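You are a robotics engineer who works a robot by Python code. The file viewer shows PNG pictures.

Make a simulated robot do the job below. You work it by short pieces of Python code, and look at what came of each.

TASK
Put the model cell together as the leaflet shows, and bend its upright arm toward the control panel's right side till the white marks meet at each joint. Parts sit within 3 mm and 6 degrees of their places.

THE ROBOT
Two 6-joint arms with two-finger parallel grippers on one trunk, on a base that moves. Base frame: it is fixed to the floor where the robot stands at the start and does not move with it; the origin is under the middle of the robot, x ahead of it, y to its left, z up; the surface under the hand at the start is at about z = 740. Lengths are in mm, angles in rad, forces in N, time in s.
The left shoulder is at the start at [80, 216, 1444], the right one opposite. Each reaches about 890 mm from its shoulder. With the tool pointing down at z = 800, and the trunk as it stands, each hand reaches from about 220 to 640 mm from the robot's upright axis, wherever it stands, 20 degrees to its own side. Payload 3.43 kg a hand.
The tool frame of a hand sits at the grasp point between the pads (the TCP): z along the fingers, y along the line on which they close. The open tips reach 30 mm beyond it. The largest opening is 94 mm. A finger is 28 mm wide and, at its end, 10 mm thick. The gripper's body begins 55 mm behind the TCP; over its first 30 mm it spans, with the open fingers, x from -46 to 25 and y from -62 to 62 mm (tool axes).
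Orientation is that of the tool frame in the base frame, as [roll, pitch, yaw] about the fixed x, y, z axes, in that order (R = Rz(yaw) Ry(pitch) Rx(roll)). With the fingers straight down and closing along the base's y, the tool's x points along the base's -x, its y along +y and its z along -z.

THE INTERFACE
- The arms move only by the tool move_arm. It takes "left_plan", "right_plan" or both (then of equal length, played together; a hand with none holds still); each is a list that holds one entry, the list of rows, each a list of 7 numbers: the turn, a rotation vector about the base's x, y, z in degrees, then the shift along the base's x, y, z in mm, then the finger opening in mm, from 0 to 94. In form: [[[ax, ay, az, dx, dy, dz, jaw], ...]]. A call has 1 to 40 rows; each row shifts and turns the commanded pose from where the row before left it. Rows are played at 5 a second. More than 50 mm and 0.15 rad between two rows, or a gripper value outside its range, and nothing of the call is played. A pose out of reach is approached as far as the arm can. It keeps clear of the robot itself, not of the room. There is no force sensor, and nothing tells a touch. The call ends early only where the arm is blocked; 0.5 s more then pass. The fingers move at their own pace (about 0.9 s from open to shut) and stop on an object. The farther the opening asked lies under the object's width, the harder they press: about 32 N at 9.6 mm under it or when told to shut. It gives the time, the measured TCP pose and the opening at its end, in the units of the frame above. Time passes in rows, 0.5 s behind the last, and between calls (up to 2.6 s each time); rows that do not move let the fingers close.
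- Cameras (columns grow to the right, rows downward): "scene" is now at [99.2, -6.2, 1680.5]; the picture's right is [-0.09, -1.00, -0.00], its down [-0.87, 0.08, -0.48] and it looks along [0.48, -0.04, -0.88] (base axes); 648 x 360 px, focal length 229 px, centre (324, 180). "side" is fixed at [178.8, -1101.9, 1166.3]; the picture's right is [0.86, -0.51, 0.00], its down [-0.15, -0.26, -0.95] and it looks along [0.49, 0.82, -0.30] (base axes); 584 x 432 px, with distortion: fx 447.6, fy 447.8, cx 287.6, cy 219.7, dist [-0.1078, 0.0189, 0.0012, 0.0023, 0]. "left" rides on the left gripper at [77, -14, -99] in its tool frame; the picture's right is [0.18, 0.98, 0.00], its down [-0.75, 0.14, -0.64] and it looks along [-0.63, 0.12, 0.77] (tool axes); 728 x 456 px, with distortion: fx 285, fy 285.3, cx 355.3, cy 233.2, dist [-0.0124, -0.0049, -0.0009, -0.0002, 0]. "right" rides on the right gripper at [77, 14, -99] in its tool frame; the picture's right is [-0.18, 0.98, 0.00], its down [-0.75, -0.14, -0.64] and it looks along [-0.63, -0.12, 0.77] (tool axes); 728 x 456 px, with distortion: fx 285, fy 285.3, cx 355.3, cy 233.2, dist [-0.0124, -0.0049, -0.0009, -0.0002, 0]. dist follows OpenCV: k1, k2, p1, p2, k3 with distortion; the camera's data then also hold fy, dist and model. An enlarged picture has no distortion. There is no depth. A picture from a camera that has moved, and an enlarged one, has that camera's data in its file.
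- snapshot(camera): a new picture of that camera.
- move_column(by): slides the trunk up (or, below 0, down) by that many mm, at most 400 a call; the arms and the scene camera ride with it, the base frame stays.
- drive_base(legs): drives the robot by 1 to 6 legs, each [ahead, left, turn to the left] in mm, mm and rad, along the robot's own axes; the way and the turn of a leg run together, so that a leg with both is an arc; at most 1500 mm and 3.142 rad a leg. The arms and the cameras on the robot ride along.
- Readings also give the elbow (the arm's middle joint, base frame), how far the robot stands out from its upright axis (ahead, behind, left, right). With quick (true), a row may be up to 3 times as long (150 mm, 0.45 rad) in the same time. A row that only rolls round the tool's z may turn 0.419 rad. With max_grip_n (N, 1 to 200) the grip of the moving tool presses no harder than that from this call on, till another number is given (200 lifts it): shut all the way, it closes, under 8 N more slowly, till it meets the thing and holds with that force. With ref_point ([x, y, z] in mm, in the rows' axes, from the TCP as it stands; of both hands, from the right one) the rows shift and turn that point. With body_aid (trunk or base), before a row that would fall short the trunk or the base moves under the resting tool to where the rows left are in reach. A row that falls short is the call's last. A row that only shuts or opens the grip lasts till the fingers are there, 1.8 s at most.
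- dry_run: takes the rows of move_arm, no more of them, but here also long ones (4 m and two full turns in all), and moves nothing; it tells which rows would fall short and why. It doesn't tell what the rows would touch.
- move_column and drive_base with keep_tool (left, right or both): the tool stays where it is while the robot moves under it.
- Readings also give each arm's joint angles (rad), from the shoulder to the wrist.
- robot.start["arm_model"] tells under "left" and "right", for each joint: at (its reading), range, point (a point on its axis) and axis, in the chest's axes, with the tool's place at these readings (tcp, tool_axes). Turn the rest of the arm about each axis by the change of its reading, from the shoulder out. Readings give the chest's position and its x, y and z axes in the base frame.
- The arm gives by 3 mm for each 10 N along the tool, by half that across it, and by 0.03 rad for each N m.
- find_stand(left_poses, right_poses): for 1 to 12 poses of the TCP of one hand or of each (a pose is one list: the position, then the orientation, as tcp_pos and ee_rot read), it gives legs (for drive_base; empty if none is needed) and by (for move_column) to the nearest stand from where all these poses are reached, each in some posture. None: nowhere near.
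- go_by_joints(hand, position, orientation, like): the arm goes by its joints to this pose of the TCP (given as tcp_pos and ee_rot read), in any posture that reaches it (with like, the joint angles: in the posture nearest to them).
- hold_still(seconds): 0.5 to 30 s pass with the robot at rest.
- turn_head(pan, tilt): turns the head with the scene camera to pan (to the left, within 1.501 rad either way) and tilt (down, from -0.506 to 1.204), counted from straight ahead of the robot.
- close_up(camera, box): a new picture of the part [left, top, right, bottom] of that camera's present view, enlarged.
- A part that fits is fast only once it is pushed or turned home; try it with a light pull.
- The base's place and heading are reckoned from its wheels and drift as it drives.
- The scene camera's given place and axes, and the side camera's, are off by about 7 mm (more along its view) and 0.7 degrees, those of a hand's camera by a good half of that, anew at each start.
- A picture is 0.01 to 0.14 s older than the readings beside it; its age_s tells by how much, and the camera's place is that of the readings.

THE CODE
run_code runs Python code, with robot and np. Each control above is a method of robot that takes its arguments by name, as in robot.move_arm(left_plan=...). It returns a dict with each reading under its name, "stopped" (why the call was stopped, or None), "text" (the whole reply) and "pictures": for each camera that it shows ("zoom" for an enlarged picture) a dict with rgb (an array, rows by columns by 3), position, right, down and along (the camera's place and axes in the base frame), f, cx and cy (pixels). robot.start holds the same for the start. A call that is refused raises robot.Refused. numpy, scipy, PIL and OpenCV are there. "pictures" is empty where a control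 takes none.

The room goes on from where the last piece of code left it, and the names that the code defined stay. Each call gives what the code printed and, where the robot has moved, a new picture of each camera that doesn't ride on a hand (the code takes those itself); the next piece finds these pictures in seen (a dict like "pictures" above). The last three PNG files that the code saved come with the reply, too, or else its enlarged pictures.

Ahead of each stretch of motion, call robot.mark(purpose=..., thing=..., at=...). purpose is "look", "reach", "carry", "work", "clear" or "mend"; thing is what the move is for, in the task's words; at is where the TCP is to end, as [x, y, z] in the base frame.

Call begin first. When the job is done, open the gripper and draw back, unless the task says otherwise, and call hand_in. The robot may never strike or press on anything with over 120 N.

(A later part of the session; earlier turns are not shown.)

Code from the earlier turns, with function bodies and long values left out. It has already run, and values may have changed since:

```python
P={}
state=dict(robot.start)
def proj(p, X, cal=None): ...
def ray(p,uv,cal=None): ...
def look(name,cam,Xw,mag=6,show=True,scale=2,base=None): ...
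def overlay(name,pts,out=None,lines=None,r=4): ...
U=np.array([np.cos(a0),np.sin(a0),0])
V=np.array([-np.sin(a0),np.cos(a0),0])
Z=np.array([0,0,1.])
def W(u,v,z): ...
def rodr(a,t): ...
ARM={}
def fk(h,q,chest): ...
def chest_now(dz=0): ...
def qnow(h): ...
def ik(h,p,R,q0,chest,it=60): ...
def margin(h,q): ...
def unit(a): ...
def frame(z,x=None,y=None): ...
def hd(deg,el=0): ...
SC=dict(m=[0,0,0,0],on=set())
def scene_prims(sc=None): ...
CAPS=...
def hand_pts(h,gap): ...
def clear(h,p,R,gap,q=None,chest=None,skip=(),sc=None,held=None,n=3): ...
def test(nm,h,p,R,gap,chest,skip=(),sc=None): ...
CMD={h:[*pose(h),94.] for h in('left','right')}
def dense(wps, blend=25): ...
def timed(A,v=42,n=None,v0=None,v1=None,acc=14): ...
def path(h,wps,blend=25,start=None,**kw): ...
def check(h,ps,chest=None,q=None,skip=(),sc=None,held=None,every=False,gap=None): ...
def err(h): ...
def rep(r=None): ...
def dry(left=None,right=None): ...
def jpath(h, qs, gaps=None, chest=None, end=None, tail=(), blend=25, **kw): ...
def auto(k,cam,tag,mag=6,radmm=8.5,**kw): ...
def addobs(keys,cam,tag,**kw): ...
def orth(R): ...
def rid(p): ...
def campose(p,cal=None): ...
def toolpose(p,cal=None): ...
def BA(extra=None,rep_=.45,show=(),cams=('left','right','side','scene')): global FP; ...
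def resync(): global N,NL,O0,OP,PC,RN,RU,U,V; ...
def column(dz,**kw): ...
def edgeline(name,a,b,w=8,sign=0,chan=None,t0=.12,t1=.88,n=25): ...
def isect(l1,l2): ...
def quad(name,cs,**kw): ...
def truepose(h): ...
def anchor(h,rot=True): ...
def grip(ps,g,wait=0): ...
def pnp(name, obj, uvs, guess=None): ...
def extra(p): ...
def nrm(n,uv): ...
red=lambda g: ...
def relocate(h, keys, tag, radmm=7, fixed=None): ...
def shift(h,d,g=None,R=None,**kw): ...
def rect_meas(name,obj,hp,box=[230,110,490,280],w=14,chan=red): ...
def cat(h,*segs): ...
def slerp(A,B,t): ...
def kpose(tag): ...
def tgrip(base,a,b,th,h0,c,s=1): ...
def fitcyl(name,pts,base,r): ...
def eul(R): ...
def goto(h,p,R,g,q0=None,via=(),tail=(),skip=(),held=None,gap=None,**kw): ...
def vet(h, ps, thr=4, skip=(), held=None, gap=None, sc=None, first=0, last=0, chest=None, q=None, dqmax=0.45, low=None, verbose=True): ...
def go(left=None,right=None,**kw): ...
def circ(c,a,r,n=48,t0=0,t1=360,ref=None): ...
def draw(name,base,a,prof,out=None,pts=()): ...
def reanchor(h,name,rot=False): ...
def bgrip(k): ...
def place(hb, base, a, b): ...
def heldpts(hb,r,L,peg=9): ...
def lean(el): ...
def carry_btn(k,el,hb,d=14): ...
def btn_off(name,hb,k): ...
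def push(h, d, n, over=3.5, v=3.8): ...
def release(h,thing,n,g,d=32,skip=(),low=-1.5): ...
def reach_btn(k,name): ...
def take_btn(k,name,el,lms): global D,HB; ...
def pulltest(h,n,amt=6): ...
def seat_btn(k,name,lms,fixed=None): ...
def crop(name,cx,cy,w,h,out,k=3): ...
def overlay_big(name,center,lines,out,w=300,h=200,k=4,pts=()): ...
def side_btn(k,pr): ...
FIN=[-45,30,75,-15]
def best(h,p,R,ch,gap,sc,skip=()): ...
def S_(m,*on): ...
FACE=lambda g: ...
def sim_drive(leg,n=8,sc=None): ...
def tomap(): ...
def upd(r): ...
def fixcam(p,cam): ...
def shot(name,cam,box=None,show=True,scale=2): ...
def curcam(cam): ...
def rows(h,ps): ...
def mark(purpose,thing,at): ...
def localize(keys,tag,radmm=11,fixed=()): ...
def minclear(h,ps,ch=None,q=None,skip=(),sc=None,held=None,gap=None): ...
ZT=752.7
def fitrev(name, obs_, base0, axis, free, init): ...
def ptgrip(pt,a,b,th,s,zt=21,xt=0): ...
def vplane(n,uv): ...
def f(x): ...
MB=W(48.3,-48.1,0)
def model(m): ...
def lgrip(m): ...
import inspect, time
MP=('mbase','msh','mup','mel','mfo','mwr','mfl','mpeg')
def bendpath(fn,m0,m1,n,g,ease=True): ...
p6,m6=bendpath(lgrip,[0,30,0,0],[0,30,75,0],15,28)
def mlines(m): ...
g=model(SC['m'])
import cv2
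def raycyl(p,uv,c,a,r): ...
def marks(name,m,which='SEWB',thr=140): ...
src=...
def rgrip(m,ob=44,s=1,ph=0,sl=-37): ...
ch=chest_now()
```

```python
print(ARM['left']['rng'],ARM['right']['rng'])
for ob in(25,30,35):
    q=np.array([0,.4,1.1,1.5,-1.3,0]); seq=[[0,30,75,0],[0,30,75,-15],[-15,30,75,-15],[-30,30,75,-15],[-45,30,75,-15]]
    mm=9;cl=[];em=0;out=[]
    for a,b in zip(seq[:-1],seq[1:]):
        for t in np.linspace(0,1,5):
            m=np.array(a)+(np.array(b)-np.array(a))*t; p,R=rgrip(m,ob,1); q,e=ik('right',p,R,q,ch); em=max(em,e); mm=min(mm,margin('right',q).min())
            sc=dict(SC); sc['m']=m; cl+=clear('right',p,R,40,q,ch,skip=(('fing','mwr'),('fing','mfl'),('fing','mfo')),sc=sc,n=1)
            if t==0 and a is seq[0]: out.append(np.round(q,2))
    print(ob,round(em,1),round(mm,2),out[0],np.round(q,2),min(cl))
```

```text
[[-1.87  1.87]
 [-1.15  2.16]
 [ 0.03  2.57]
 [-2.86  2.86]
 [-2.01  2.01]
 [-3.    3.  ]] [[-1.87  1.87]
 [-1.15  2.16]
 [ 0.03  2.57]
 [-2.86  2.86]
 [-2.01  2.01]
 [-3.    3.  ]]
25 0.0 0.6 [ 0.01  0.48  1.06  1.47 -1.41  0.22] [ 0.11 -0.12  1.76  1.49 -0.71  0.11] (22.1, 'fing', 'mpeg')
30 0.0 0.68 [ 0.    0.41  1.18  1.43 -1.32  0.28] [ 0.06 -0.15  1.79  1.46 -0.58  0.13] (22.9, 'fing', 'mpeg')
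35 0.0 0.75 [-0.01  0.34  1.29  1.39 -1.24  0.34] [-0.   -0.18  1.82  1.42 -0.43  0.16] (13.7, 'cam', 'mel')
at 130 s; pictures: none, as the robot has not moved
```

```python
FL={'S':30,'E':12,'W':10}; FR={'S':-74,'E':-74,'W':-61}; RC={'S':28,'E':24,'W':20}
gF=model(FIN); scF={'m':list(FIN),'on':set(SC['on'])}
def face(k,h,g=None):
    g=g or gF; return (g[k]+FL[k]*g['l'],g['l']) if h=='left' else (g[k]+FR[k]*g['l'],-g['l'])
def lean(ps_,g=None): g=g or gF; return -g['d']*np.cos(np.radians(ps_))+Z*np.sin(np.radians(ps_))
for h in('left','right'):
  for th in(22,32):
    for s in(1,-1):
      for psi in(0,30,60,90):
        o=[]
        for k in 'SEW':
            c,a=face(k,h); p,R=tgrip(c,a,lean(psi),th,1.2,3,s); b=best(h,p,R,ch,2*RC[k],scF)
            o.append(None if b is None else (b[0],b[1][3:],b[2]))
        print(h,th,s,psi,o)
```

```text
left 22 1 0 [(np.float64(0.19), [1.5, -1.8, -0.3], (27.7, 'body', 'E1')), (np.float64(0.29), [1.6, -1.7, 0.0], (61.1, 'body', 'msh')), None]
left 22 1 30 [(np.float64(0.18), [1.3, -1.8, 0.3], (41.2, 'body', 'ctray')), (np.float64(0.23), [-1.7, 1.8, -2.5], (75.9, 'body', 'msh')), (np.float64(0.39), [1.4, -1.6, 0.2], (62.8, 'body', 'panel'))]
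left 22 1 60 [(np.float64(0.1), [-2.0, 1.9, -2.4], (56.4, 'body', 'E1')), (np.float64(0.1), [-1.9, 1.9, -2.0], (78.7, 'body', 'mel')), (np.float64(0.25), [-2.0, 1.7, -2.5], (44.6, 'body', 'panel'))]
left 22 1 90 [None, None, None]
left 22 -1 0 [(np.float64(0.19), [-1.6, 1.8, -0.3], (27.7, 'body', 'E1')), (np.float64(0.29), [-1.6, 1.7, 0.0], (61.1, 'body', 'msh')), None]
left 22 -1 30 [(np.float64(0.18), [-1.8, 1.8, 0.3], (38.9, 'cam', 'S1')), (np.float64(0.23), [-1.7, 1.8, 0.6], (75.9, 'body', 'msh')), (np.float64(0.39), [-1.8, 1.6, 0.2], (62.8, 'body', 'panel'))]
left 22 -1 60 [(np.float64(0.1), [-2.0, 1.9, 0.8], (23.3, 'cam', 'S1')), (np.float64(0.1), [-1.9, 1.9, 1.1], (78.7, 'body', 'mel')), (np.float64(0.16), [1.2, -1.6, -2.5], (44.6, 'body', 'panel'))]
left 22 -1 90 [None, None, None]
left 32 1 0 [(np.float64(0.33), [1.5, -1.7, -0.2], (27.6, 'body', 'E1')), (np.float64(0.45), [1.6, -1.6, 0.1], (52.1, 'body', 'msh')), (np.float64(0.55), [1.6, -1.5, -0.2], (58.1, 'cam', 'mel'))]
left 32 1 30 [(np.float64(0.31), [1.3, -1.7, 0.4], (43.3, 'body', 'E1')), (np.float64(0.34), [-1.8, 1.7, -2.5], (75.2, 'body', 'mel')), (np.float64(0.5), [1.3, -1.5, 0.5], (62.9, 'cam', 'mel'))]
left 32 1 60 [(np.float64(0.16), [-2.1, 1.8, -2.3], (68.9, 'body', 'E1')), (np.float64(0.14), [-2.0, 1.9, -2.0], (75.2, 'body', 'mel')), (np.float64(0.34), [-2.0, 1.7, -2.2], (50.7, 'body', 'panel'))]
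left 32 1 90 [None, None, None]
left 32 -1 0 [(np.float64(0.33), [-1.6, 1.7, -0.2], (27.6, 'body', 'E1')), (np.float64(0.45), [-1.6, 1.6, 0.1], (52.1, 'body', 'msh')), (np.float64(0.55), [-1.5, 1.5, -0.2], (60.1, 'body', 'mel'))]
left 32 -1 30 [(np.float64(0.31), [-1.8, 1.7, 0.4], (41.1, 'cam', 'S1')), (np.float64(0.34), [-1.8, 1.7, 0.7], (75.2, 'body', 'mel')), (np.float64(0.5), [-1.8, 1.5, 0.5], (60.1, 'body', 'mel'))]
left 32 -1 60 [(np.float64(0.16), [-2.1, 1.8, 0.9], (42.4, 'cam', 'S1')), (np.float64(0.14), [-2.0, 1.9, 1.2], (75.2, 'body', 'mel')), (np.float64(0.34), [-2.0, 1.7, 0.9], (50.7, 'body', 'panel'))]
left 32 -1 90 [None, None, None]
right 22 1 0 [(np.float64(0.67), [1.9, -0.7, -0.4], (37.6, 'body', 'table')), (np.float64(0.49), [1.5, -0.8, 0.2], (76.8, 'body', 'mup')), (np.float64(0.81), [1.5, -0.9, 0.1], (68.0, 'cam', 'mel'))]
right 22 1 30 [(np.float64(0.65), [1.5, -0.7, 0.5], (44.9, 'body', 'table')), (np.float64(0.4), [-2.0, 0.9, -2.2], (78.7, 'body', 'mel')), (np.float64(0.72), [1.2, -1.0, 0.9], (69.8, 'body', 'mel'))]
right 22 1 60 [(np.float64(0.59), [-2.0, 0.9, -1.9], (68.9, 'body', 'table')), (np.float64(0.38), [-2.1, 1.2, -1.6], (78.7, 'body', 'mel')), (np.float64(0.72), [-2.0, 1.2, -1.7], (62.7, 'body', 'mel'))]
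right 22 1 90 [(np.float64(0.62), [-2.0, 1.2, -1.4], (76.4, 'body', 'mup')), (np.float64(0.44), [-2.0, 1.5, -1.1], (78.7, 'body', 'mel')), (np.float64(0.55), [-2.0, 1.5, -1.2], (65.5, 'body', 'mel'))]
right 22 -1 0 [(np.float64(0.67), [-1.2, 0.7, -0.4], (37.6, 'body', 'table')), (np.float64(0.5), [-1.7, 0.8, 0.2], (76.8, 'body', 'mup')), (np.float64(0.81), [-1.6, 0.9, 0.1], (62.2, 'body', 'mel'))]
right 22 -1 30 [(np.float64(0.65), [-1.7, 0.7, 0.5], (44.9, 'body', 'table')), (np.float64(0.4), [-2.0, 0.9, 0.9], (78.7, 'body', 'mel')), (np.float64(0.72), [-1.9, 1.0, 0.9], (62.2, 'body', 'mel'))]
right 22 -1 60 [(np.float64(0.59), [-2.0, 0.9, 1.2], (43.3, 'cam', 'table')), (np.float64(0.38), [-2.1, 1.2, 1.6], (78.7, 'body', 'mel')), (np.float64(0.72), [-2.0, 1.2, 1.5], (62.7, 'body', 'mel'))]
right 22 -1 90 [(np.float64(0.62), [-2.0, 1.2, 1.7], (52.5, 'cam', 'table')), (np.float64(0.44), [-2.0, 1.5, 2.1], (78.7, 'body', 'mel')), (np.float64(0.55), [-2.0, 1.5, 1.9], (65.5, 'body', 'mel'))]
right 32 1 0 [(np.float64(0.62), [-0.6, 0.4, 2.2], (37.6, 'body', 'table')), (np.float64(0.45), [1.4, -0.5, 0.2], (69.3, 'body', 'msh')), (np.float64(0.73), [1.5, -0.6, 0.1], (47.3, 'cam', 'mel'))]
right 32 1 30 [(np.float64(0.56), [-2.0, 0.4, -2.3], (53.9, 'body', 'table')), (np.float64(0.3), [-2.3, 0.8, -1.9], (75.2, 'body', 'mel')), (np.float64(0.6), [-2.2, 0.9, -2.1], (52.9, 'cam', 'mel'))]
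right 32 1 60 [(np.float64(0.47), [-2.3, 0.9, -1.6], (70.0, 'body', 'mup')), (np.float64(0.27), [-2.4, 1.2, -1.4], (75.2, 'body', 'mel')), (np.float64(0.6), [0.8, -1.2, 1.6], (53.8, 'body', 'mel'))]
right 32 1 90 [(np.float64(0.51), [-2.2, 1.3, -1.2], (64.9, 'cam', 'mel')), (np.float64(0.37), [-2.2, 1.6, -0.9], (75.2, 'body', 'mel')), (np.float64(0.45), [-2.2, 1.6, -1.1], (59.9, 'body', 'mel'))]
right 32 -1 0 [(np.float64(0.62), [-0.6, 0.4, -1.0], (37.6, 'body', 'table')), (np.float64(0.45), [-1.7, 0.5, 0.2], (69.3, 'body', 'msh')), (np.float64(0.74), [-1.7, 0.6, 0.1], (49.1, 'body', 'mel'))]
right 32 -1 30 [(np.float64(0.56), [-2.0, 0.4, 0.8], (53.9, 'body', 'table')), (np.float64(0.3), [-2.3, 0.8, 1.2], (75.2, 'body', 'mel')), (np.float64(0.6), [-2.2, 0.9, 1.1], (49.1, 'body', 'mel'))]
right 32 -1 60 [(np.float64(0.47), [-2.3, 0.9, 1.5], (70.0, 'body', 'mup')), (np.float64(0.27), [-2.4, 1.2, 1.8], (75.2, 'body', 'mel')), (np.float64(0.6), [0.8, -1.2, -1.5], (53.2, 'body', 'mel'))]
right 32 -1 90 [(np.float64(0.51), [-2.2, 1.3, 1.9], (64.2, 'body', 'mup')), (np.float64(0.37), [-2.2, 1.6, 2.2], (75.2, 'body', 'mel')), (np.float64(0.45), [-2.2, 1.6, 2.1], (59.9, 'body', 'mel'))]
at 130 s; pictures: none, as the robot has not moved
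```

```python
from scipy.spatial.distance import cdist
def armpts(h,p,R,gap,q,chest):
    parts=[(p+v@R.T,r) for k,(v,r) in hand_pts(h,gap).items()]; _,_,pts,_=fk(h,q,chest); t=np.linspace(0,1,9)[:,None]
    parts+=[(pts[3]+(pts[4]-pts[3])*t*.88,48),(pts[2]+(pts[3]-pts[2])*t,55),(pts[1]+(pts[2]-pts[1])*t,65)]
    return np.vstack([a for a,_ in parts]),np.concatenate([np.full(len(a),r) for a,r in parts])
def between(L,Rr,thr=25,chest=None,qL=None,qR=None):
    chest=chest or chest_now(); L=list(L or [tuple(CMD['left'])]); Rr=list(Rr or [tuple(CMD['right'])]); n=max(len(L),len(Rr)); L+=[L[-1]]*(n-len(L)); Rr+=[Rr[-1]]*(n-len(Rr))
    qL=qnow('left') if qL is None else qL; qR=qnow('right') if qR is None else qR; ds=[]
    for a,b in zip(L,Rr):
        qL,_=ik('left',a[0],a[1],qL,chest); qR,_=ik('right',b[0],b[1],qR,chest); A,ra=armpts('left',*a,qL,chest); B,rb=armpts('right',*b,qR,chest)
        ds.append((cdist(A,B)-ra[:,None]-rb[None]).min())
    print('between arms',round(min(ds)),'at row',int(np.argmin(ds))); assert min(ds)>thr
TH={'left':28,'right':25}; BP={'left':-U,'right':hd(-140)}
def cappick(h,c,up=0): return tgrip(np.r_[c[:2],ZT+up],Z,BP[h],TH[h],1.2,3,1)
OB=27; M6=[0,30,75,0]
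pL,RL,_=CMD['left']; g6=model(M6)
pw,Rw=cappick('left',W(192,295,0),75)
psL=cat('left',58,([(pL+45*g6['l'],RL,58),(pL+130*g6['l']+5*Z,slerp(RL,Rw,.4),66),(pw,Rw,76)],dict(v=36,blend=30)))
qLw=vet('left',psL,skip=(('fing','mfo'),),first=2,low=0)
pr7,Rr7=rgrip(M6,OB); pr7=pr7+2*g6['d']; pre=pr7-48*Rr7[:,2]
qe=ik('right',pre,Rr7,[0,.4,1.1,1.5,-1.3,0],ch)[0]; print(qe)
psR=jpath('right',[qe],[62],v=45)
for a in psR[::2]: print(np.round(a[0]),np.round(a[1][:,2],2),np.round(a[1][:,0],2))
vet('right',psR,dqmax=.6); between(psL,psR)
```

```text
left 20 rows; ik err 0.0 margin 0.27 min|j6| 1.4 max dq 0.1 q end [ 0.38  0.05  1.96  0.06 -1.53 -0.11] [(9.0, 0, ('fing', 'mwr')), (24.1, 0, ('fing', 'mfl')), (40.8, 0, ('fing', 'mpeg')), (57.0, 0, ('body', 'mwr'))]
[ 0.1   0.43  1.16  1.45 -1.47  0.26]
[ 601. -175. 1025.] [ 0.96  0.28 -0.01] [ 0.28 -0.96 -0.04]
[ 611. -167. 1005.] [ 0.94  0.33 -0.07] [ 0.31 -0.92 -0.25]
[ 620. -156.  983.] [ 0.91  0.4  -0.14] [ 0.29 -0.82 -0.5 ]
[ 627. -146.  964.] [ 0.86  0.47 -0.19] [ 0.21 -0.68 -0.71]
[ 632. -135.  947.] [ 0.81  0.54 -0.24] [ 0.08 -0.5  -0.86]
[ 635. -125.  933.] [ 0.75  0.61 -0.27] [-0.09 -0.31 -0.95]
[ 636. -115.  923.] [ 0.68  0.68 -0.29] [-0.28 -0.13 -0.95]
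[ 635. -106.  916.] [ 0.61  0.74 -0.29] [-0.47  0.04 -0.88]
[633. -98. 912.] [ 0.53  0.8  -0.28] [-0.66  0.17 -0.73]
[630. -91. 912.] [ 0.45  0.86 -0.26] [-0.81  0.26 -0.53]
[627. -86. 914.] [ 0.36  0.9  -0.22] [-0.91  0.3  -0.28]
[622. -83. 920.] [ 0.28  0.94 -0.17] [-0.96  0.28 -0.01]
[618. -83. 927.] [ 0.22  0.97 -0.13] [-0.95  0.24  0.19]
right 26 rows; ik err 0.0 margin 0.54 min|j6| 0.51 max dq 0.11 q end [ 0.1   0.43  1.16  1.45 -1.47  0.26] [(12.0, 20, ('fing', 'mwr')), (14.4, 13, ('fing', 'bgrn')), (20.2, 16, ('fing', 'bblk')), (22.6, 18, ('fing', 'mfl'))]
between arms 173 at row 0
at 130 s; pictures: none, as the robot has not moved
```

```python
def qrots(h,q0,q1,n=12,chest=None):
    chest=chest or chest_now(); return [fk(h,q0+t*(q1-q0),chest)[1] for t in np.arange(1,n+1)/n]
def bez(P_,t):
    P_=[np.array(a,float) for a in P_]
    while len(P_)>1: P_=[a+(b-a)*t for a,b in zip(P_[:-1],P_[1:])]
    return P_[0]
def swing(h,ctrl,R1,g1,qg,n=14,start=None,q0=None,chest=None,tr=(0,1)):
    # way points: position on a Bezier curve, orientation as the joints would give it
    chest=chest or chest_now(); st=start or CMD[h]; qa=ik(h,st[0],st[1],qnow(h) if q0 is None else q0,chest)[0]; qb,e=ik(h,ctrl[-1],R1,qg,chest); assert e<.5
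    w=[]
    for t in np.arange(1,n+1)/n:
        s=np.clip((t-tr[0])/(tr[1]-tr[0]),0,1); w.append((bez([st[0]]+list(ctrl),t),R1 if s==1 else fk(h,qa+s*(qb-qa),chest)[1],st[2]+t*(g1-st[2])))
    return w
w=swing('right',[np.array([575,-160,985.]),pre-45*Rr7[:,2]+10*Z,pre],Rr7,62,qe)
psR=path('right',w,blend=15,v=45)
vet('right',psR); between(psL,psR); print(len(psR),len(psL))
```

```text
right 27 rows; ik err 0.0 margin 0.53 min|j6| 0.52 max dq 0.11 q end [ 0.1   0.43  1.16  1.45 -1.47  0.26] [(24.9, 26, ('fing', 'mwr')), (36.9, 26, ('fing', 'mfl')), (38.3, 18, ('fing', 'mel')), (38.3, 26, ('body', 'keypad'))]
between arms 174 at row 0
27 20
at 130 s; pictures: none, as the robot has not moved
```

```python
release('left','model arm',-g6['l'],58,d=40,skip=(('fing','mfo'),))
pL,RL,_=CMD['left']
psL=path('left',[(pL+90*g6['l']+5*Z,slerp(RL,Rw,.4),66),(pw,Rw,76)],v=30,blend=30)
vet('left',psL); vet('right',psR); between(psL,psR)
mark('reach','model arm wrist joint',pr7); go(left=psL,right=psR)
look('sc_b4','scene',(g6['E']+g6['W'])/2-25*g6['l'],6,True); marks('sc_b4',M6,'EW')
shot('r20','right',None,False); overlay('r20',[],'r20',mlines(M6))
shot('l20','left',None,False); overlay('l20',[],'l20',[circ(W(u,v,ZT+7),Z,r_) for u,v,r_ in CAPS.values()])
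```

```text
left 4 rows; ik err 0.0 margin 0.52 min|j6| 1.4 max dq 0.03 q end [ 0.17  0.37  1.15  1.58 -1.48  0.21] [(9.0, 0, ('fing', 'mwr')), (24.1, 0, ('fing', 'mfl')), (40.8, 0, ('fing', 'mpeg')), (57.0, 0, ('body', 'mwr'))]
left [601.4  81.9 919.8] err [-1.4   1.11 -0.88] [0.02 0.19 0.14] gap 57.8 q [ 0.16  0.36  1.15  1.57 -1.48  0.21]
right [ 599.1 -177.  1029.5] err [ 0.24 -0.68  0.67] [ 0.08 -0.02 -0.03] gap 0.2 q [ 0.01 -0.05  2.03  0.65 -0.5  -2.17]
chest [-2.3, -11.7, 1299.5] t 131.3 stopped None
left 20 rows; ik err 0.0 margin 0.27 min|j6| 1.49 max dq 0.09 q end [ 0.37  0.06  1.96  0.06 -1.53 -0.11] [(18.9, 0, ('fing', 'mwr')), (31.1, 0, ('fing', 'mfo')), (61.6, 0, ('fing', 'mfl')), (66.8, 19, ('fing', 'S2'))]
right 27 rows; ik err 0.0 margin 0.53 min|j6| 0.52 max dq 0.11 q end [ 0.1   0.43  1.16  1.45 -1.47  0.26] [(24.9, 26, ('fing', 'mwr')), (36.9, 26, ('fing', 'mfl')), (38.3, 18, ('fing', 'mel')), (38.3, 26, ('body', 'keypad'))]
between arms 216 at row 0
left [505.6 356.  862.7] err [-1.74 -0.97  0.88] [-0.08  0.2  -0.32] gap 75.8 q [ 0.38  0.05  1.96  0.06 -1.54 -0.12]
right [617.6 -83.6 926.6] err [-0.17 -0.98 -1.4 ] [-0.    0.25 -0.04] gap 65.0 q [ 0.1   0.42  1.16  1.45 -1.47  0.27]
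chest [-2.2, -11.7, 1299.5] t 137.7 stopped None
sc_b4 {'E': [(np.float64(-24.7), np.float64(-5.6), 95), (np.float64(-35.8), np.float64(-3.8), 92)], 'W': [(np.float64(-21.6), np.float64(-4.6), 85), (np.float64(-32.8), np.float64(12.2), 74)]}
at 138 s; pictures: scene, side, sc_b4.png, r20.png, l20.png
```

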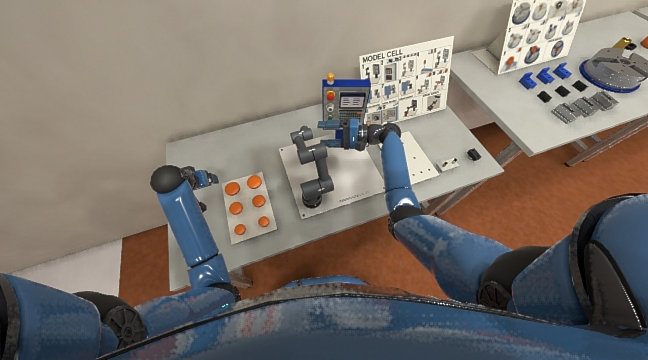

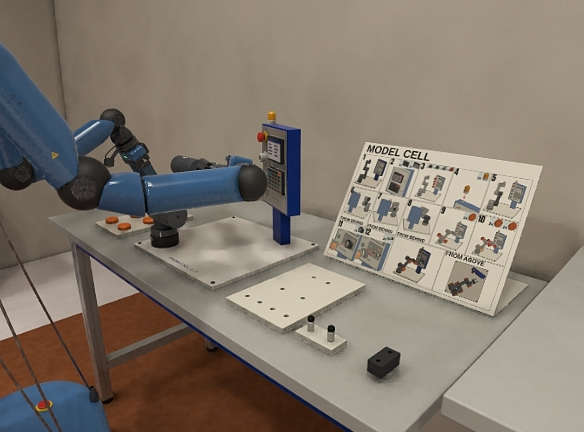

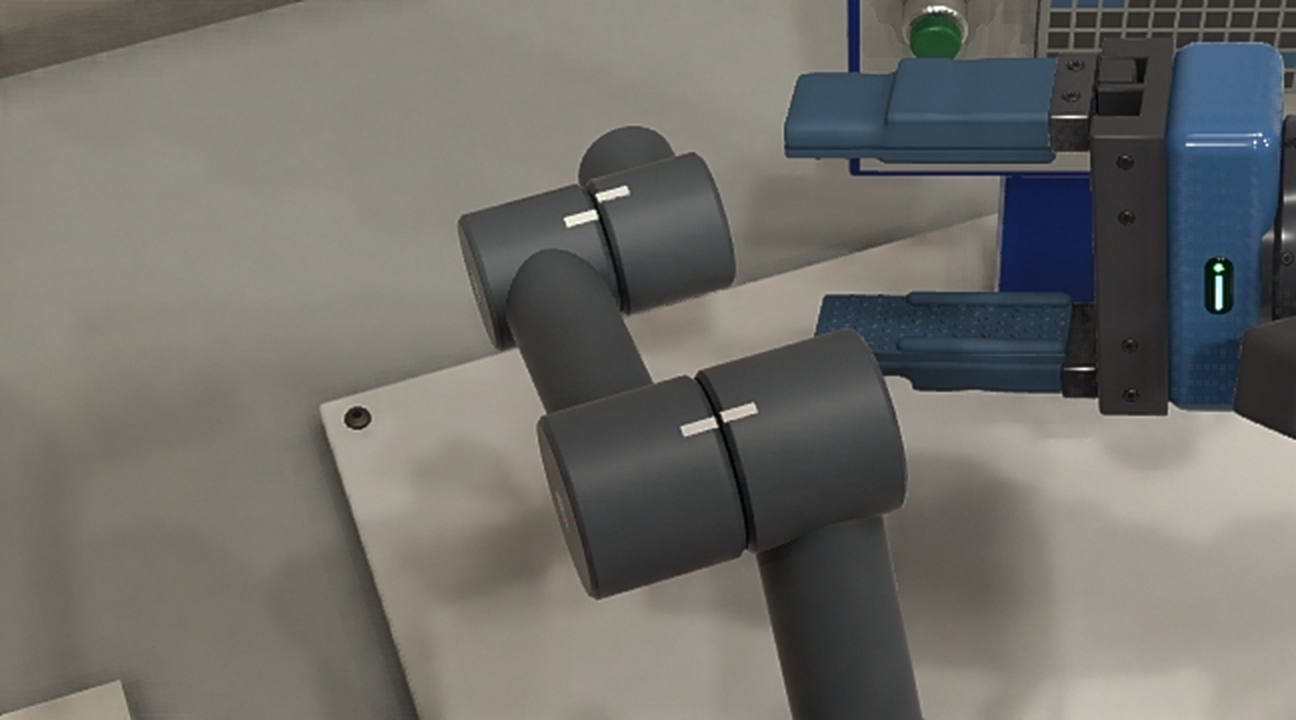

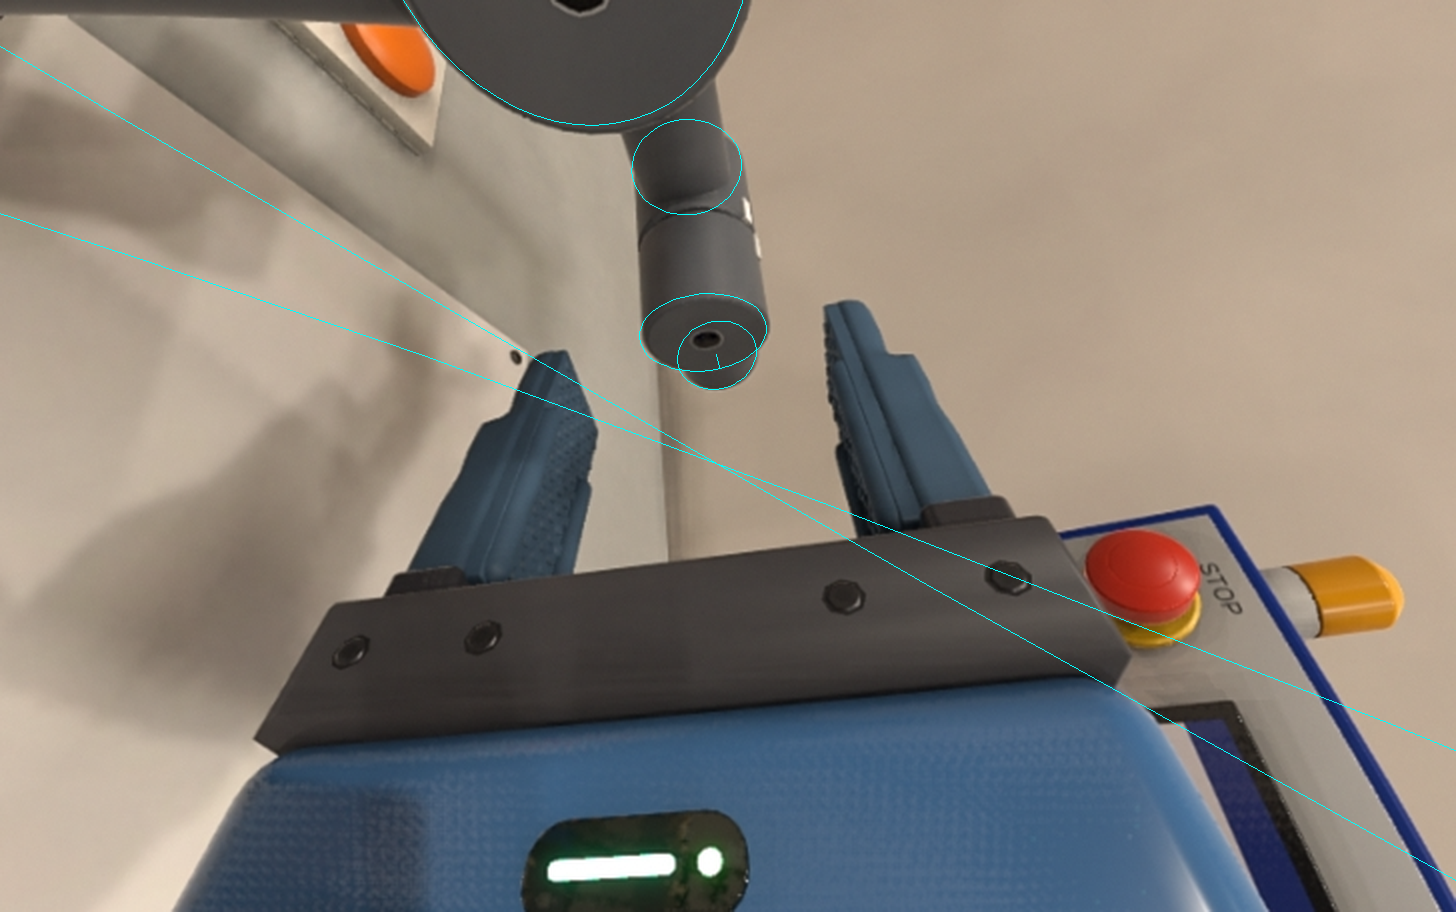

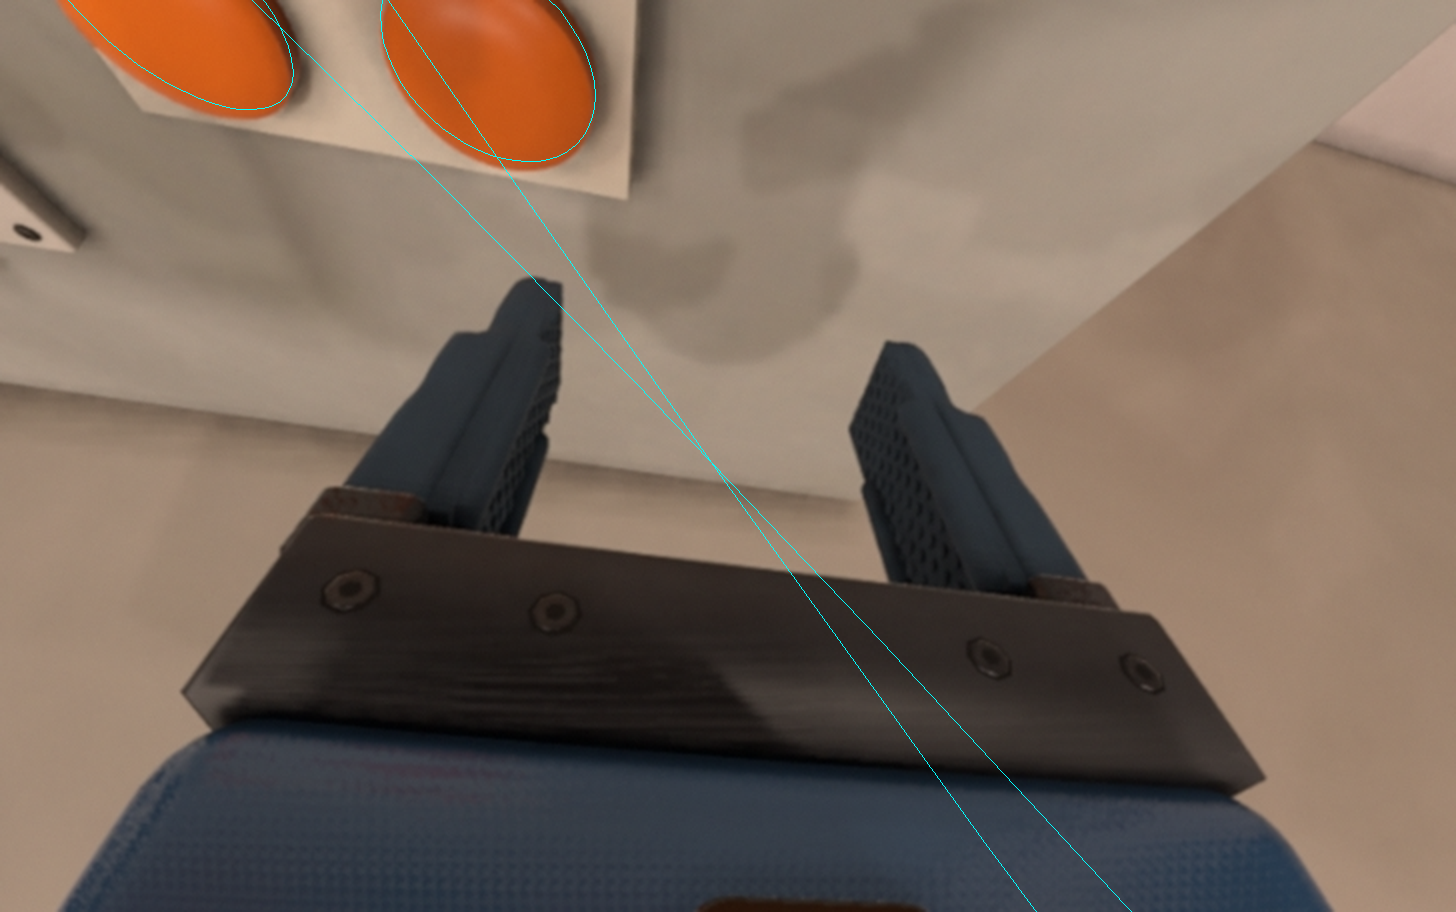

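```python
psR=cat('right',([(pr7,Rr7,54)],dict(v=14,v1=6)),28)
vet('right',psR[:-1],thr=3); mark('reach','model arm wrist joint',pr7); go(right=psR)
print('gap',state['right_finger_gap']); assert 37<state['right_finger_gap']<42
look('sc_b5','scene',(g6['E']+g6['W'])/2-25*g6['l'],6,False); marks('sc_b5',M6,'EW')
M7=[0,30,75,-15]
p7,m7=bendpath(lambda m:rgrip(m,OB),M6,M7,5,28); p7=[(p+2*g6['d']*(1-m[3]/-15),R,g_) for (p,R,g_),m in zip(p7,m7)]
vet('right',p7,skip=('mwr','mfl','mpeg'),gap=40); mark('work','model arm wrist joint',p7[-1][0]); go(right=p7); SC['m']=M7
look('sc_b6','scene',(g6['E']+g6['W'])/2-25*g6['l'],6,True); marks('sc_b6',M7,'EW')
shot('r21','right',None,True)
```

```text
right 4 rows; ik err 0.0 margin 0.56 min|j6| 1.37 max dq 0.03 q end [ 0.01  0.45  1.1   1.46 -1.37  0.24] [(6.5, 3, ('fing', 'mwr')), (11.5, 3, ('fing', 'mfl')), (19.3, 3, ('fing', 'mfo')), (25.9, 3, ('body', 'bsil'))]
left [505.6 355.9 862.7] err [-1.74 -1.07  0.88] [-0.08  0.2  -0.32] gap 75.8 q [ 0.38  0.05  1.96  0.06 -1.54 -0.12]
right [627.1 -36.9 922. ] err [-0.66 -0.89 -0.36] [ 0.04  0.19 -0.05] gap 39.2 q [ 0.01  0.45  1.1   1.45 -1.38  0.24]
chest [-2.2, -11.8, 1299.5] t 140.1 stopped None
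gap 39.2
sc_b5 {'E': [(np.float64(-24.9), np.float64(-5.6), 96), (np.float64(-36.1), np.float64(-3.7), 93)], 'W': [(np.float64(-21.8), np.float64(-4.2), 83), (np.float64(-31.9), np.float64(12.6), 52)]}
right 5 rows; ik err 0.0 margin 0.64 min|j6| 1.36 max dq 0.12 q end [ 0.01  0.45  1.02  1.59 -1.36 -0.1 ] [(13.4, 4, ('fing', 'mfo')), (26.7, 0, ('body', 'bsil')), (29.5, 1, ('cam', 'mel')), (32.5, 0, ('body', 'bgrn'))]
left [506.5 355.9 861. ] err [-0.84 -1.07 -0.82] [-0.08  0.2  -0.32] gap 75.8 q [ 0.38  0.05  1.96  0.06 -1.53 -0.12]
right [627.  -36.1 921.6] err [1.4  0.45 0.92] [-0.11  0.61 -0.12] gap 39.2 q [ 0.01  0.45  1.03  1.59 -1.36 -0.09]
chest [-1.2, -12.7, 1300.4] t 141.4 stopped None
sc_b6 {'E': [(np.float64(-24.7), np.float64(-6.5), 95), (np.float64(-35.8), np.float64(-4.0), 92)], 'W': [(np.float64(-21.7), np.float64(-2.3), 84), (np.float64(-31.9), np.float64(-0.2), 63)]}
at 141 s; pictures: scene, side, sc_b6.png, r21.png
```

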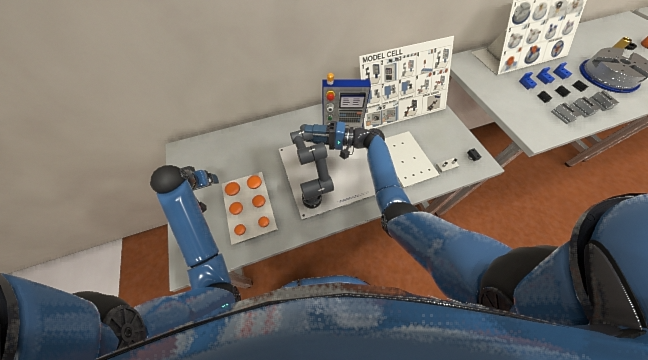

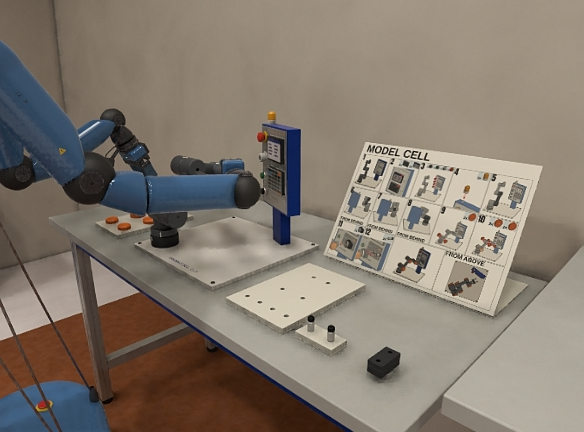

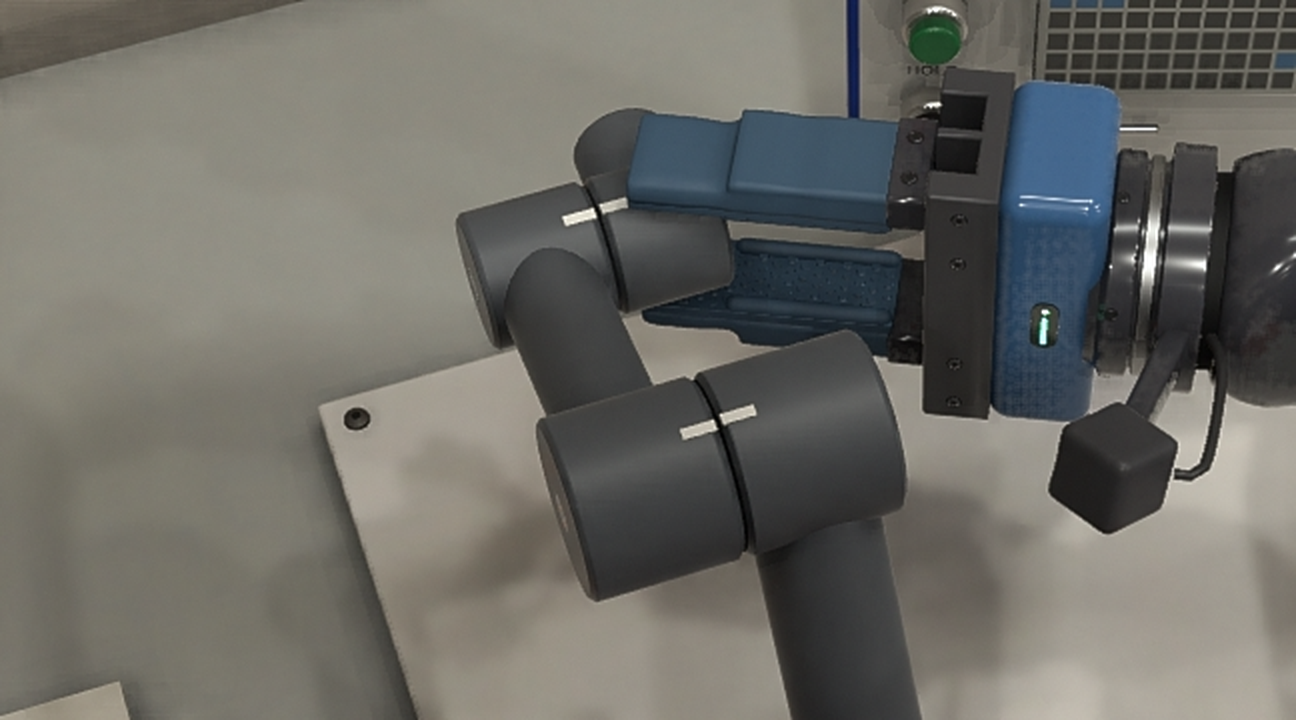

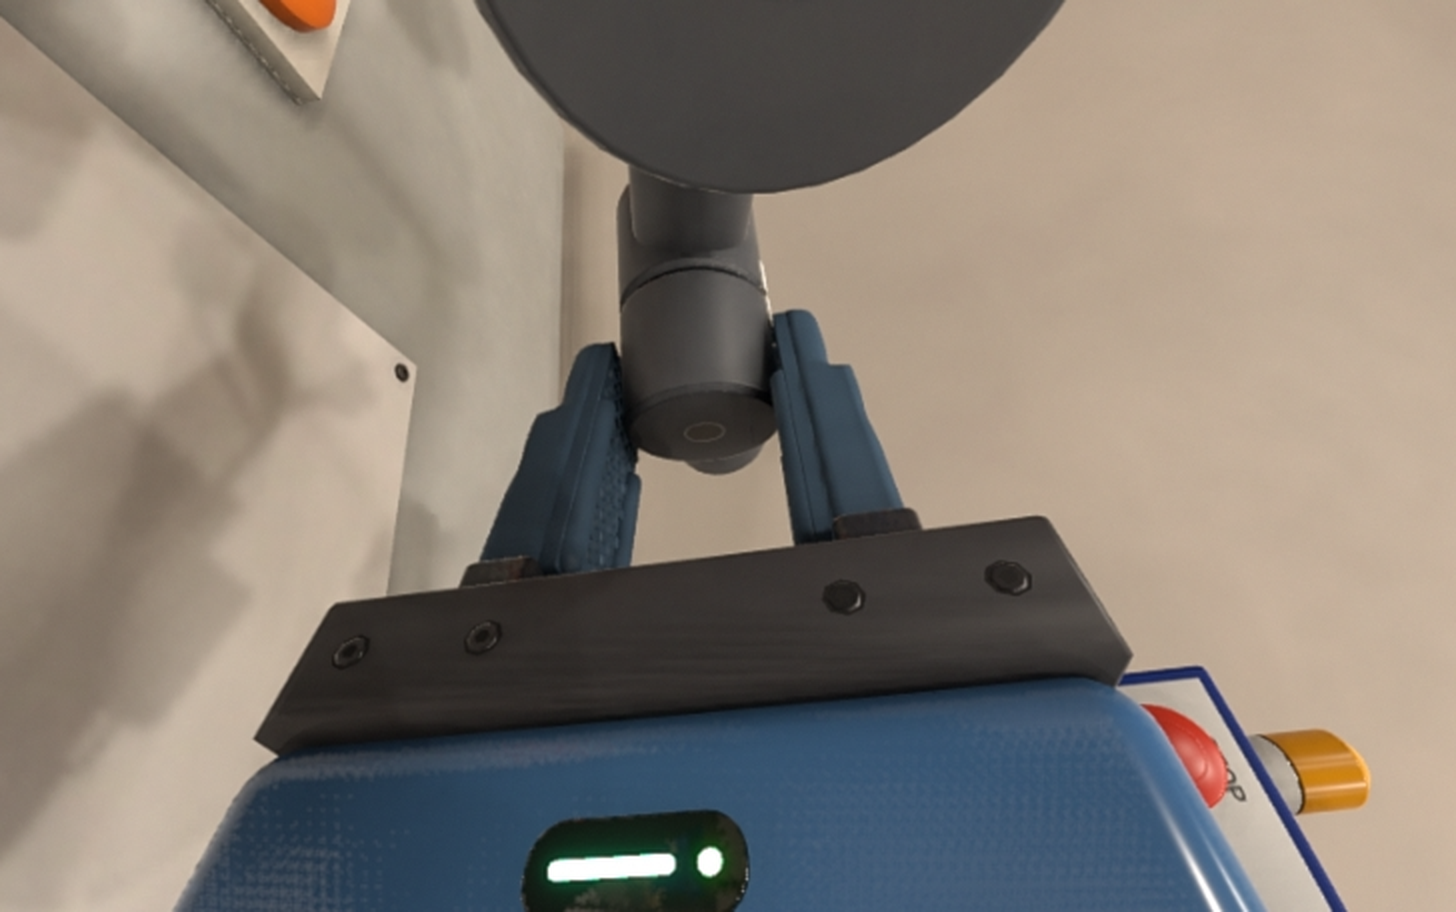

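```python
def rg8(m):
    t=min(1,m[0]/-45*1.6); g=model(m); p,R=rgrip([m[0],30,75,-15-0.7*t],OB); return p-2.6*t*g['d']-1.0*t*Z,R
p8,m8=bendpath(rg8,M7,FIN,12,28)
q=qnow('right')
for (p,R,g_),m in zip(p8,m8):
    q=vet('right',[(p,R,g_)],skip=('mwr','mfl','mpeg'),gap=40,sc={'m':list(m),'on':SC['on']},q=q,verbose=m[0]<-44.9)
between(None,p8)
mark('work','model arm base joint',p8[-1][0]); go(right=p8); SC['m']=list(FIN)
look('sc_b7','scene',(gF['E']+gF['W'])/2-25*gF['l'],6,True); marks('sc_b7',FIN,'EW')
look('sc_b8','scene',gF['S']-15*gF['l'],6,True); marks('sc_b8',FIN,'SB',110)
look('sd_b8','side',gF['S']-20*Z-30*gF['l'],6,True); marks('sd_b8',FIN,'SB',100)
```

```text
right 1 rows; ik err 0.0 margin 0.79 min|j6| 0.65 max dq 0.03 q end [ 0.08 -0.14  1.77  1.5  -0.65  0.08] [(12.3, 0, ('fing', 'mfo')), (31.1, 0, ('cam', 'mel')), (33.8, 0, ('cam', 'mup')), (36.5, 0, ('body', 'mel'))]
between arms 301 at row 0
left [506.7 356.3 860.5] err [-0.64 -0.67 -1.32] [-0.1   0.31 -0.31] gap 75.8 q [ 0.38  0.05  1.96  0.06 -1.53 -0.12]
right [ 560.3 -146.6  922.8] err [5.51 0.3  3.2 ] [-0.22  0.12 -0.79] gap 39.2 q [ 0.08 -0.13  1.78  1.48 -0.63  0.11]
chest [-0.7, -12.6, 1300.4] t 144.0 stopped None
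sc_b7 {'E': [(np.float64(-23.0), np.float64(-5.1), 95), (np.float64(-34.0), np.float64(-2.0), 96)], 'W': [(np.float64(-16.5), np.float64(-0.7), 80), (np.float64(-25.9), np.float64(0.5), 55)]}
sc_b8 {'S': [(np.float64(-25.6), np.float64(-48.8), 87), (np.float64(-36.5), np.float64(-47.1), 87)], 'B': []}
sd_b8 {'S': [], 'B': []}
at 144 s; pictures: scene, side, sc_b7.png, sc_b8.png, sd_b8.png
```

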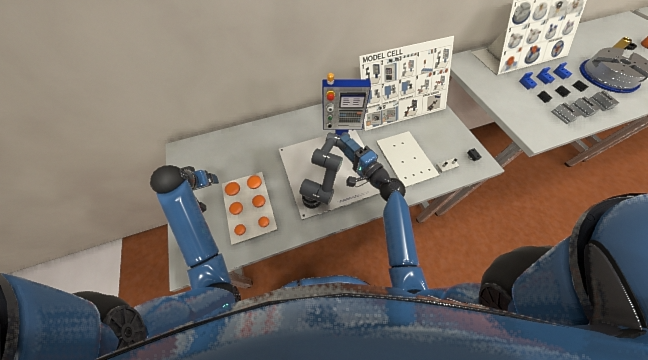

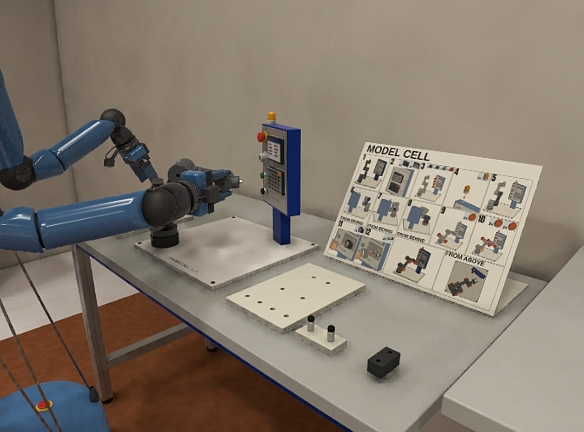

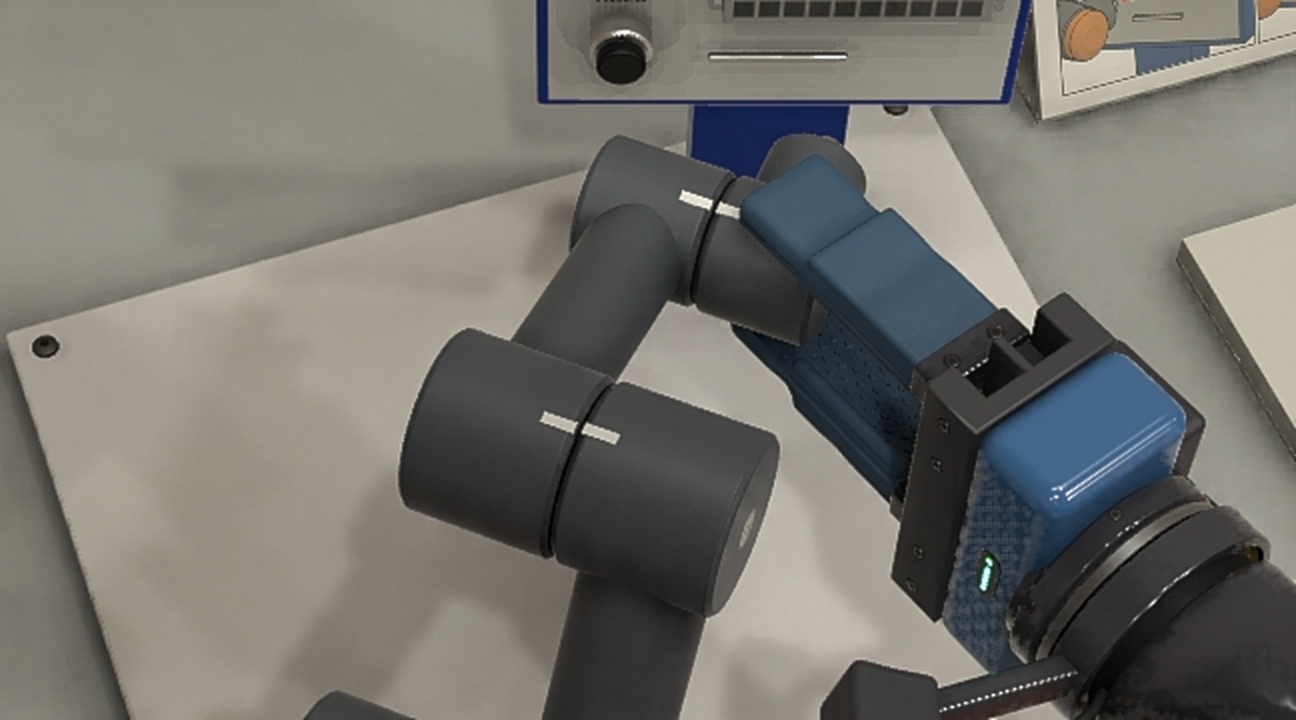

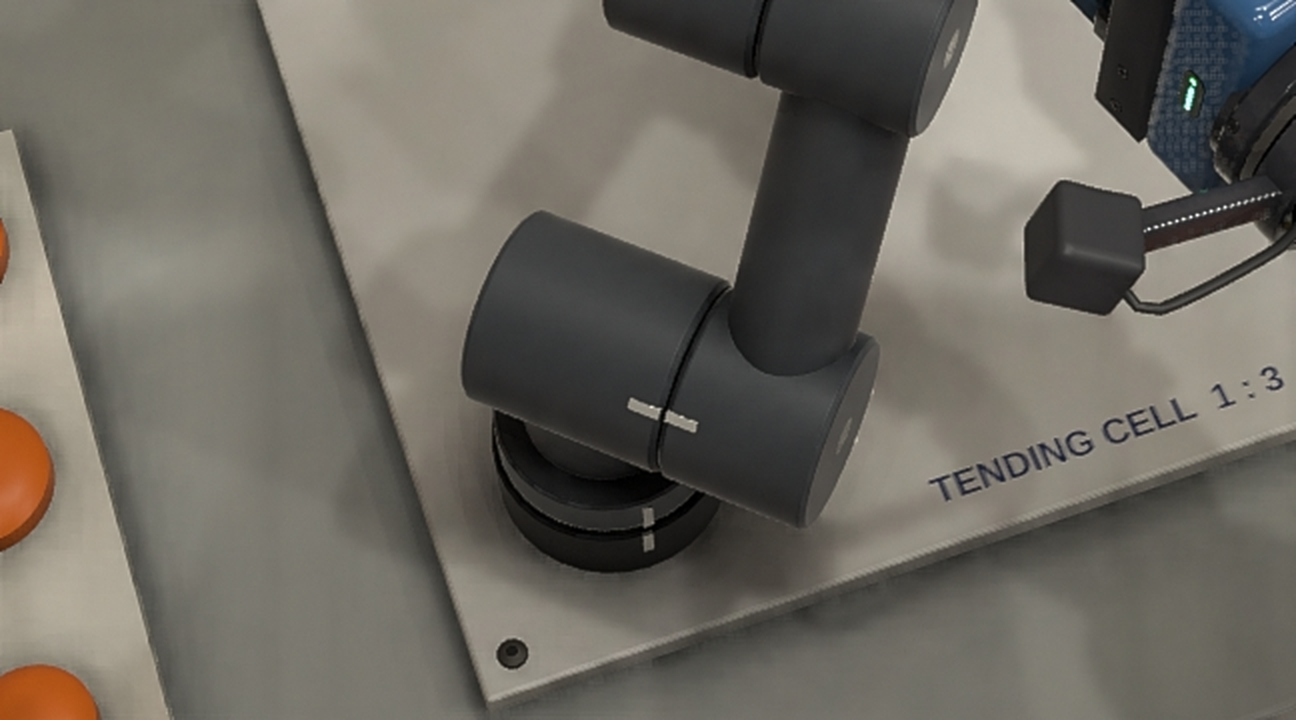

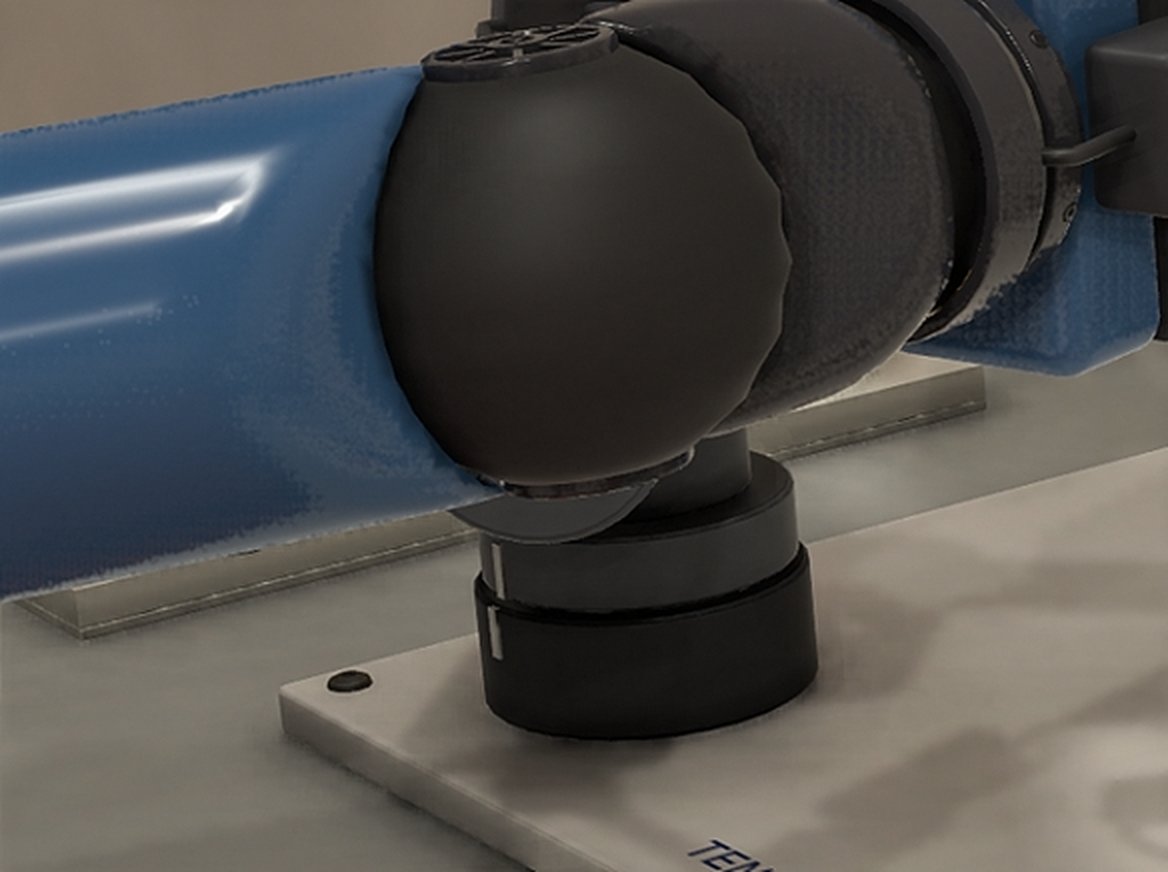

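```python
def rg8b(yaw,dd,dz):
    m=[yaw,30,75,-15.7]; g=model(m); p,R=rgrip(m,OB); return p+dd*g['d']+dz*Z,R,28.
psR=[rg8b(-45.7,-2.8,-2),rg8b(-46.5,-3,-3.1),rg8b(-46.9,-3.2,-3.8)]
vet('right',psR,skip=('mwr','mfl','mpeg'),gap=40); mark('work','model arm base and elbow joints',psR[-1][0]); go(right=psR)
look('sc_b9','scene',(gF['E']+gF['W'])/2-25*gF['l'],6,True); marks('sc_b9',FIN,'EW')
look('sc_b10','scene',gF['S']-15*gF['l'],6,True); marks('sc_b10',FIN,'SB',110)
```

```text
right 3 rows; ik err 0.0 margin 0.78 min|j6| 0.61 max dq 0.03 q end [ 0.08 -0.16  1.79  1.51 -0.61  0.07] [(13.3, 0, ('fing', 'mfo')), (31.9, 0, ('cam', 'mel')), (34.4, 0, ('cam', 'mup')), (36.8, 0, ('body', 'mel'))]
left [506.9 356.1 861.6] err [-0.44 -0.87 -0.22] [-0.1   0.31 -0.31] gap 75.8 q [ 0.38  0.05  1.96  0.06 -1.53 -0.12]
right [ 555.4 -150.8  921.9] err [ 5.72 -1.05  5.1 ] [-0.01  0.11 -0.95] gap 39.2 q [ 0.07 -0.16  1.8   1.48 -0.59  0.11]
chest [-0.7, -12.5, 1300.4] t 144.9 stopped None
sc_b9 {'E': [(np.float64(-25.0), np.float64(-7.1), 93), (np.float64(-36.1), np.float64(-5.5), 97)], 'W': [(np.float64(-22.9), np.float64(-4.4), 78), (np.float64(-32.4), np.float64(-4.5), 53)]}
sc_b10 {'S': [(np.float64(-24.0), np.float64(-51.2), 82), (np.float64(-35.1), np.float64(-50.3), 89)], 'B': []}
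at 145 s; pictures: scene, side, sc_b9.png, sc_b10.png
```

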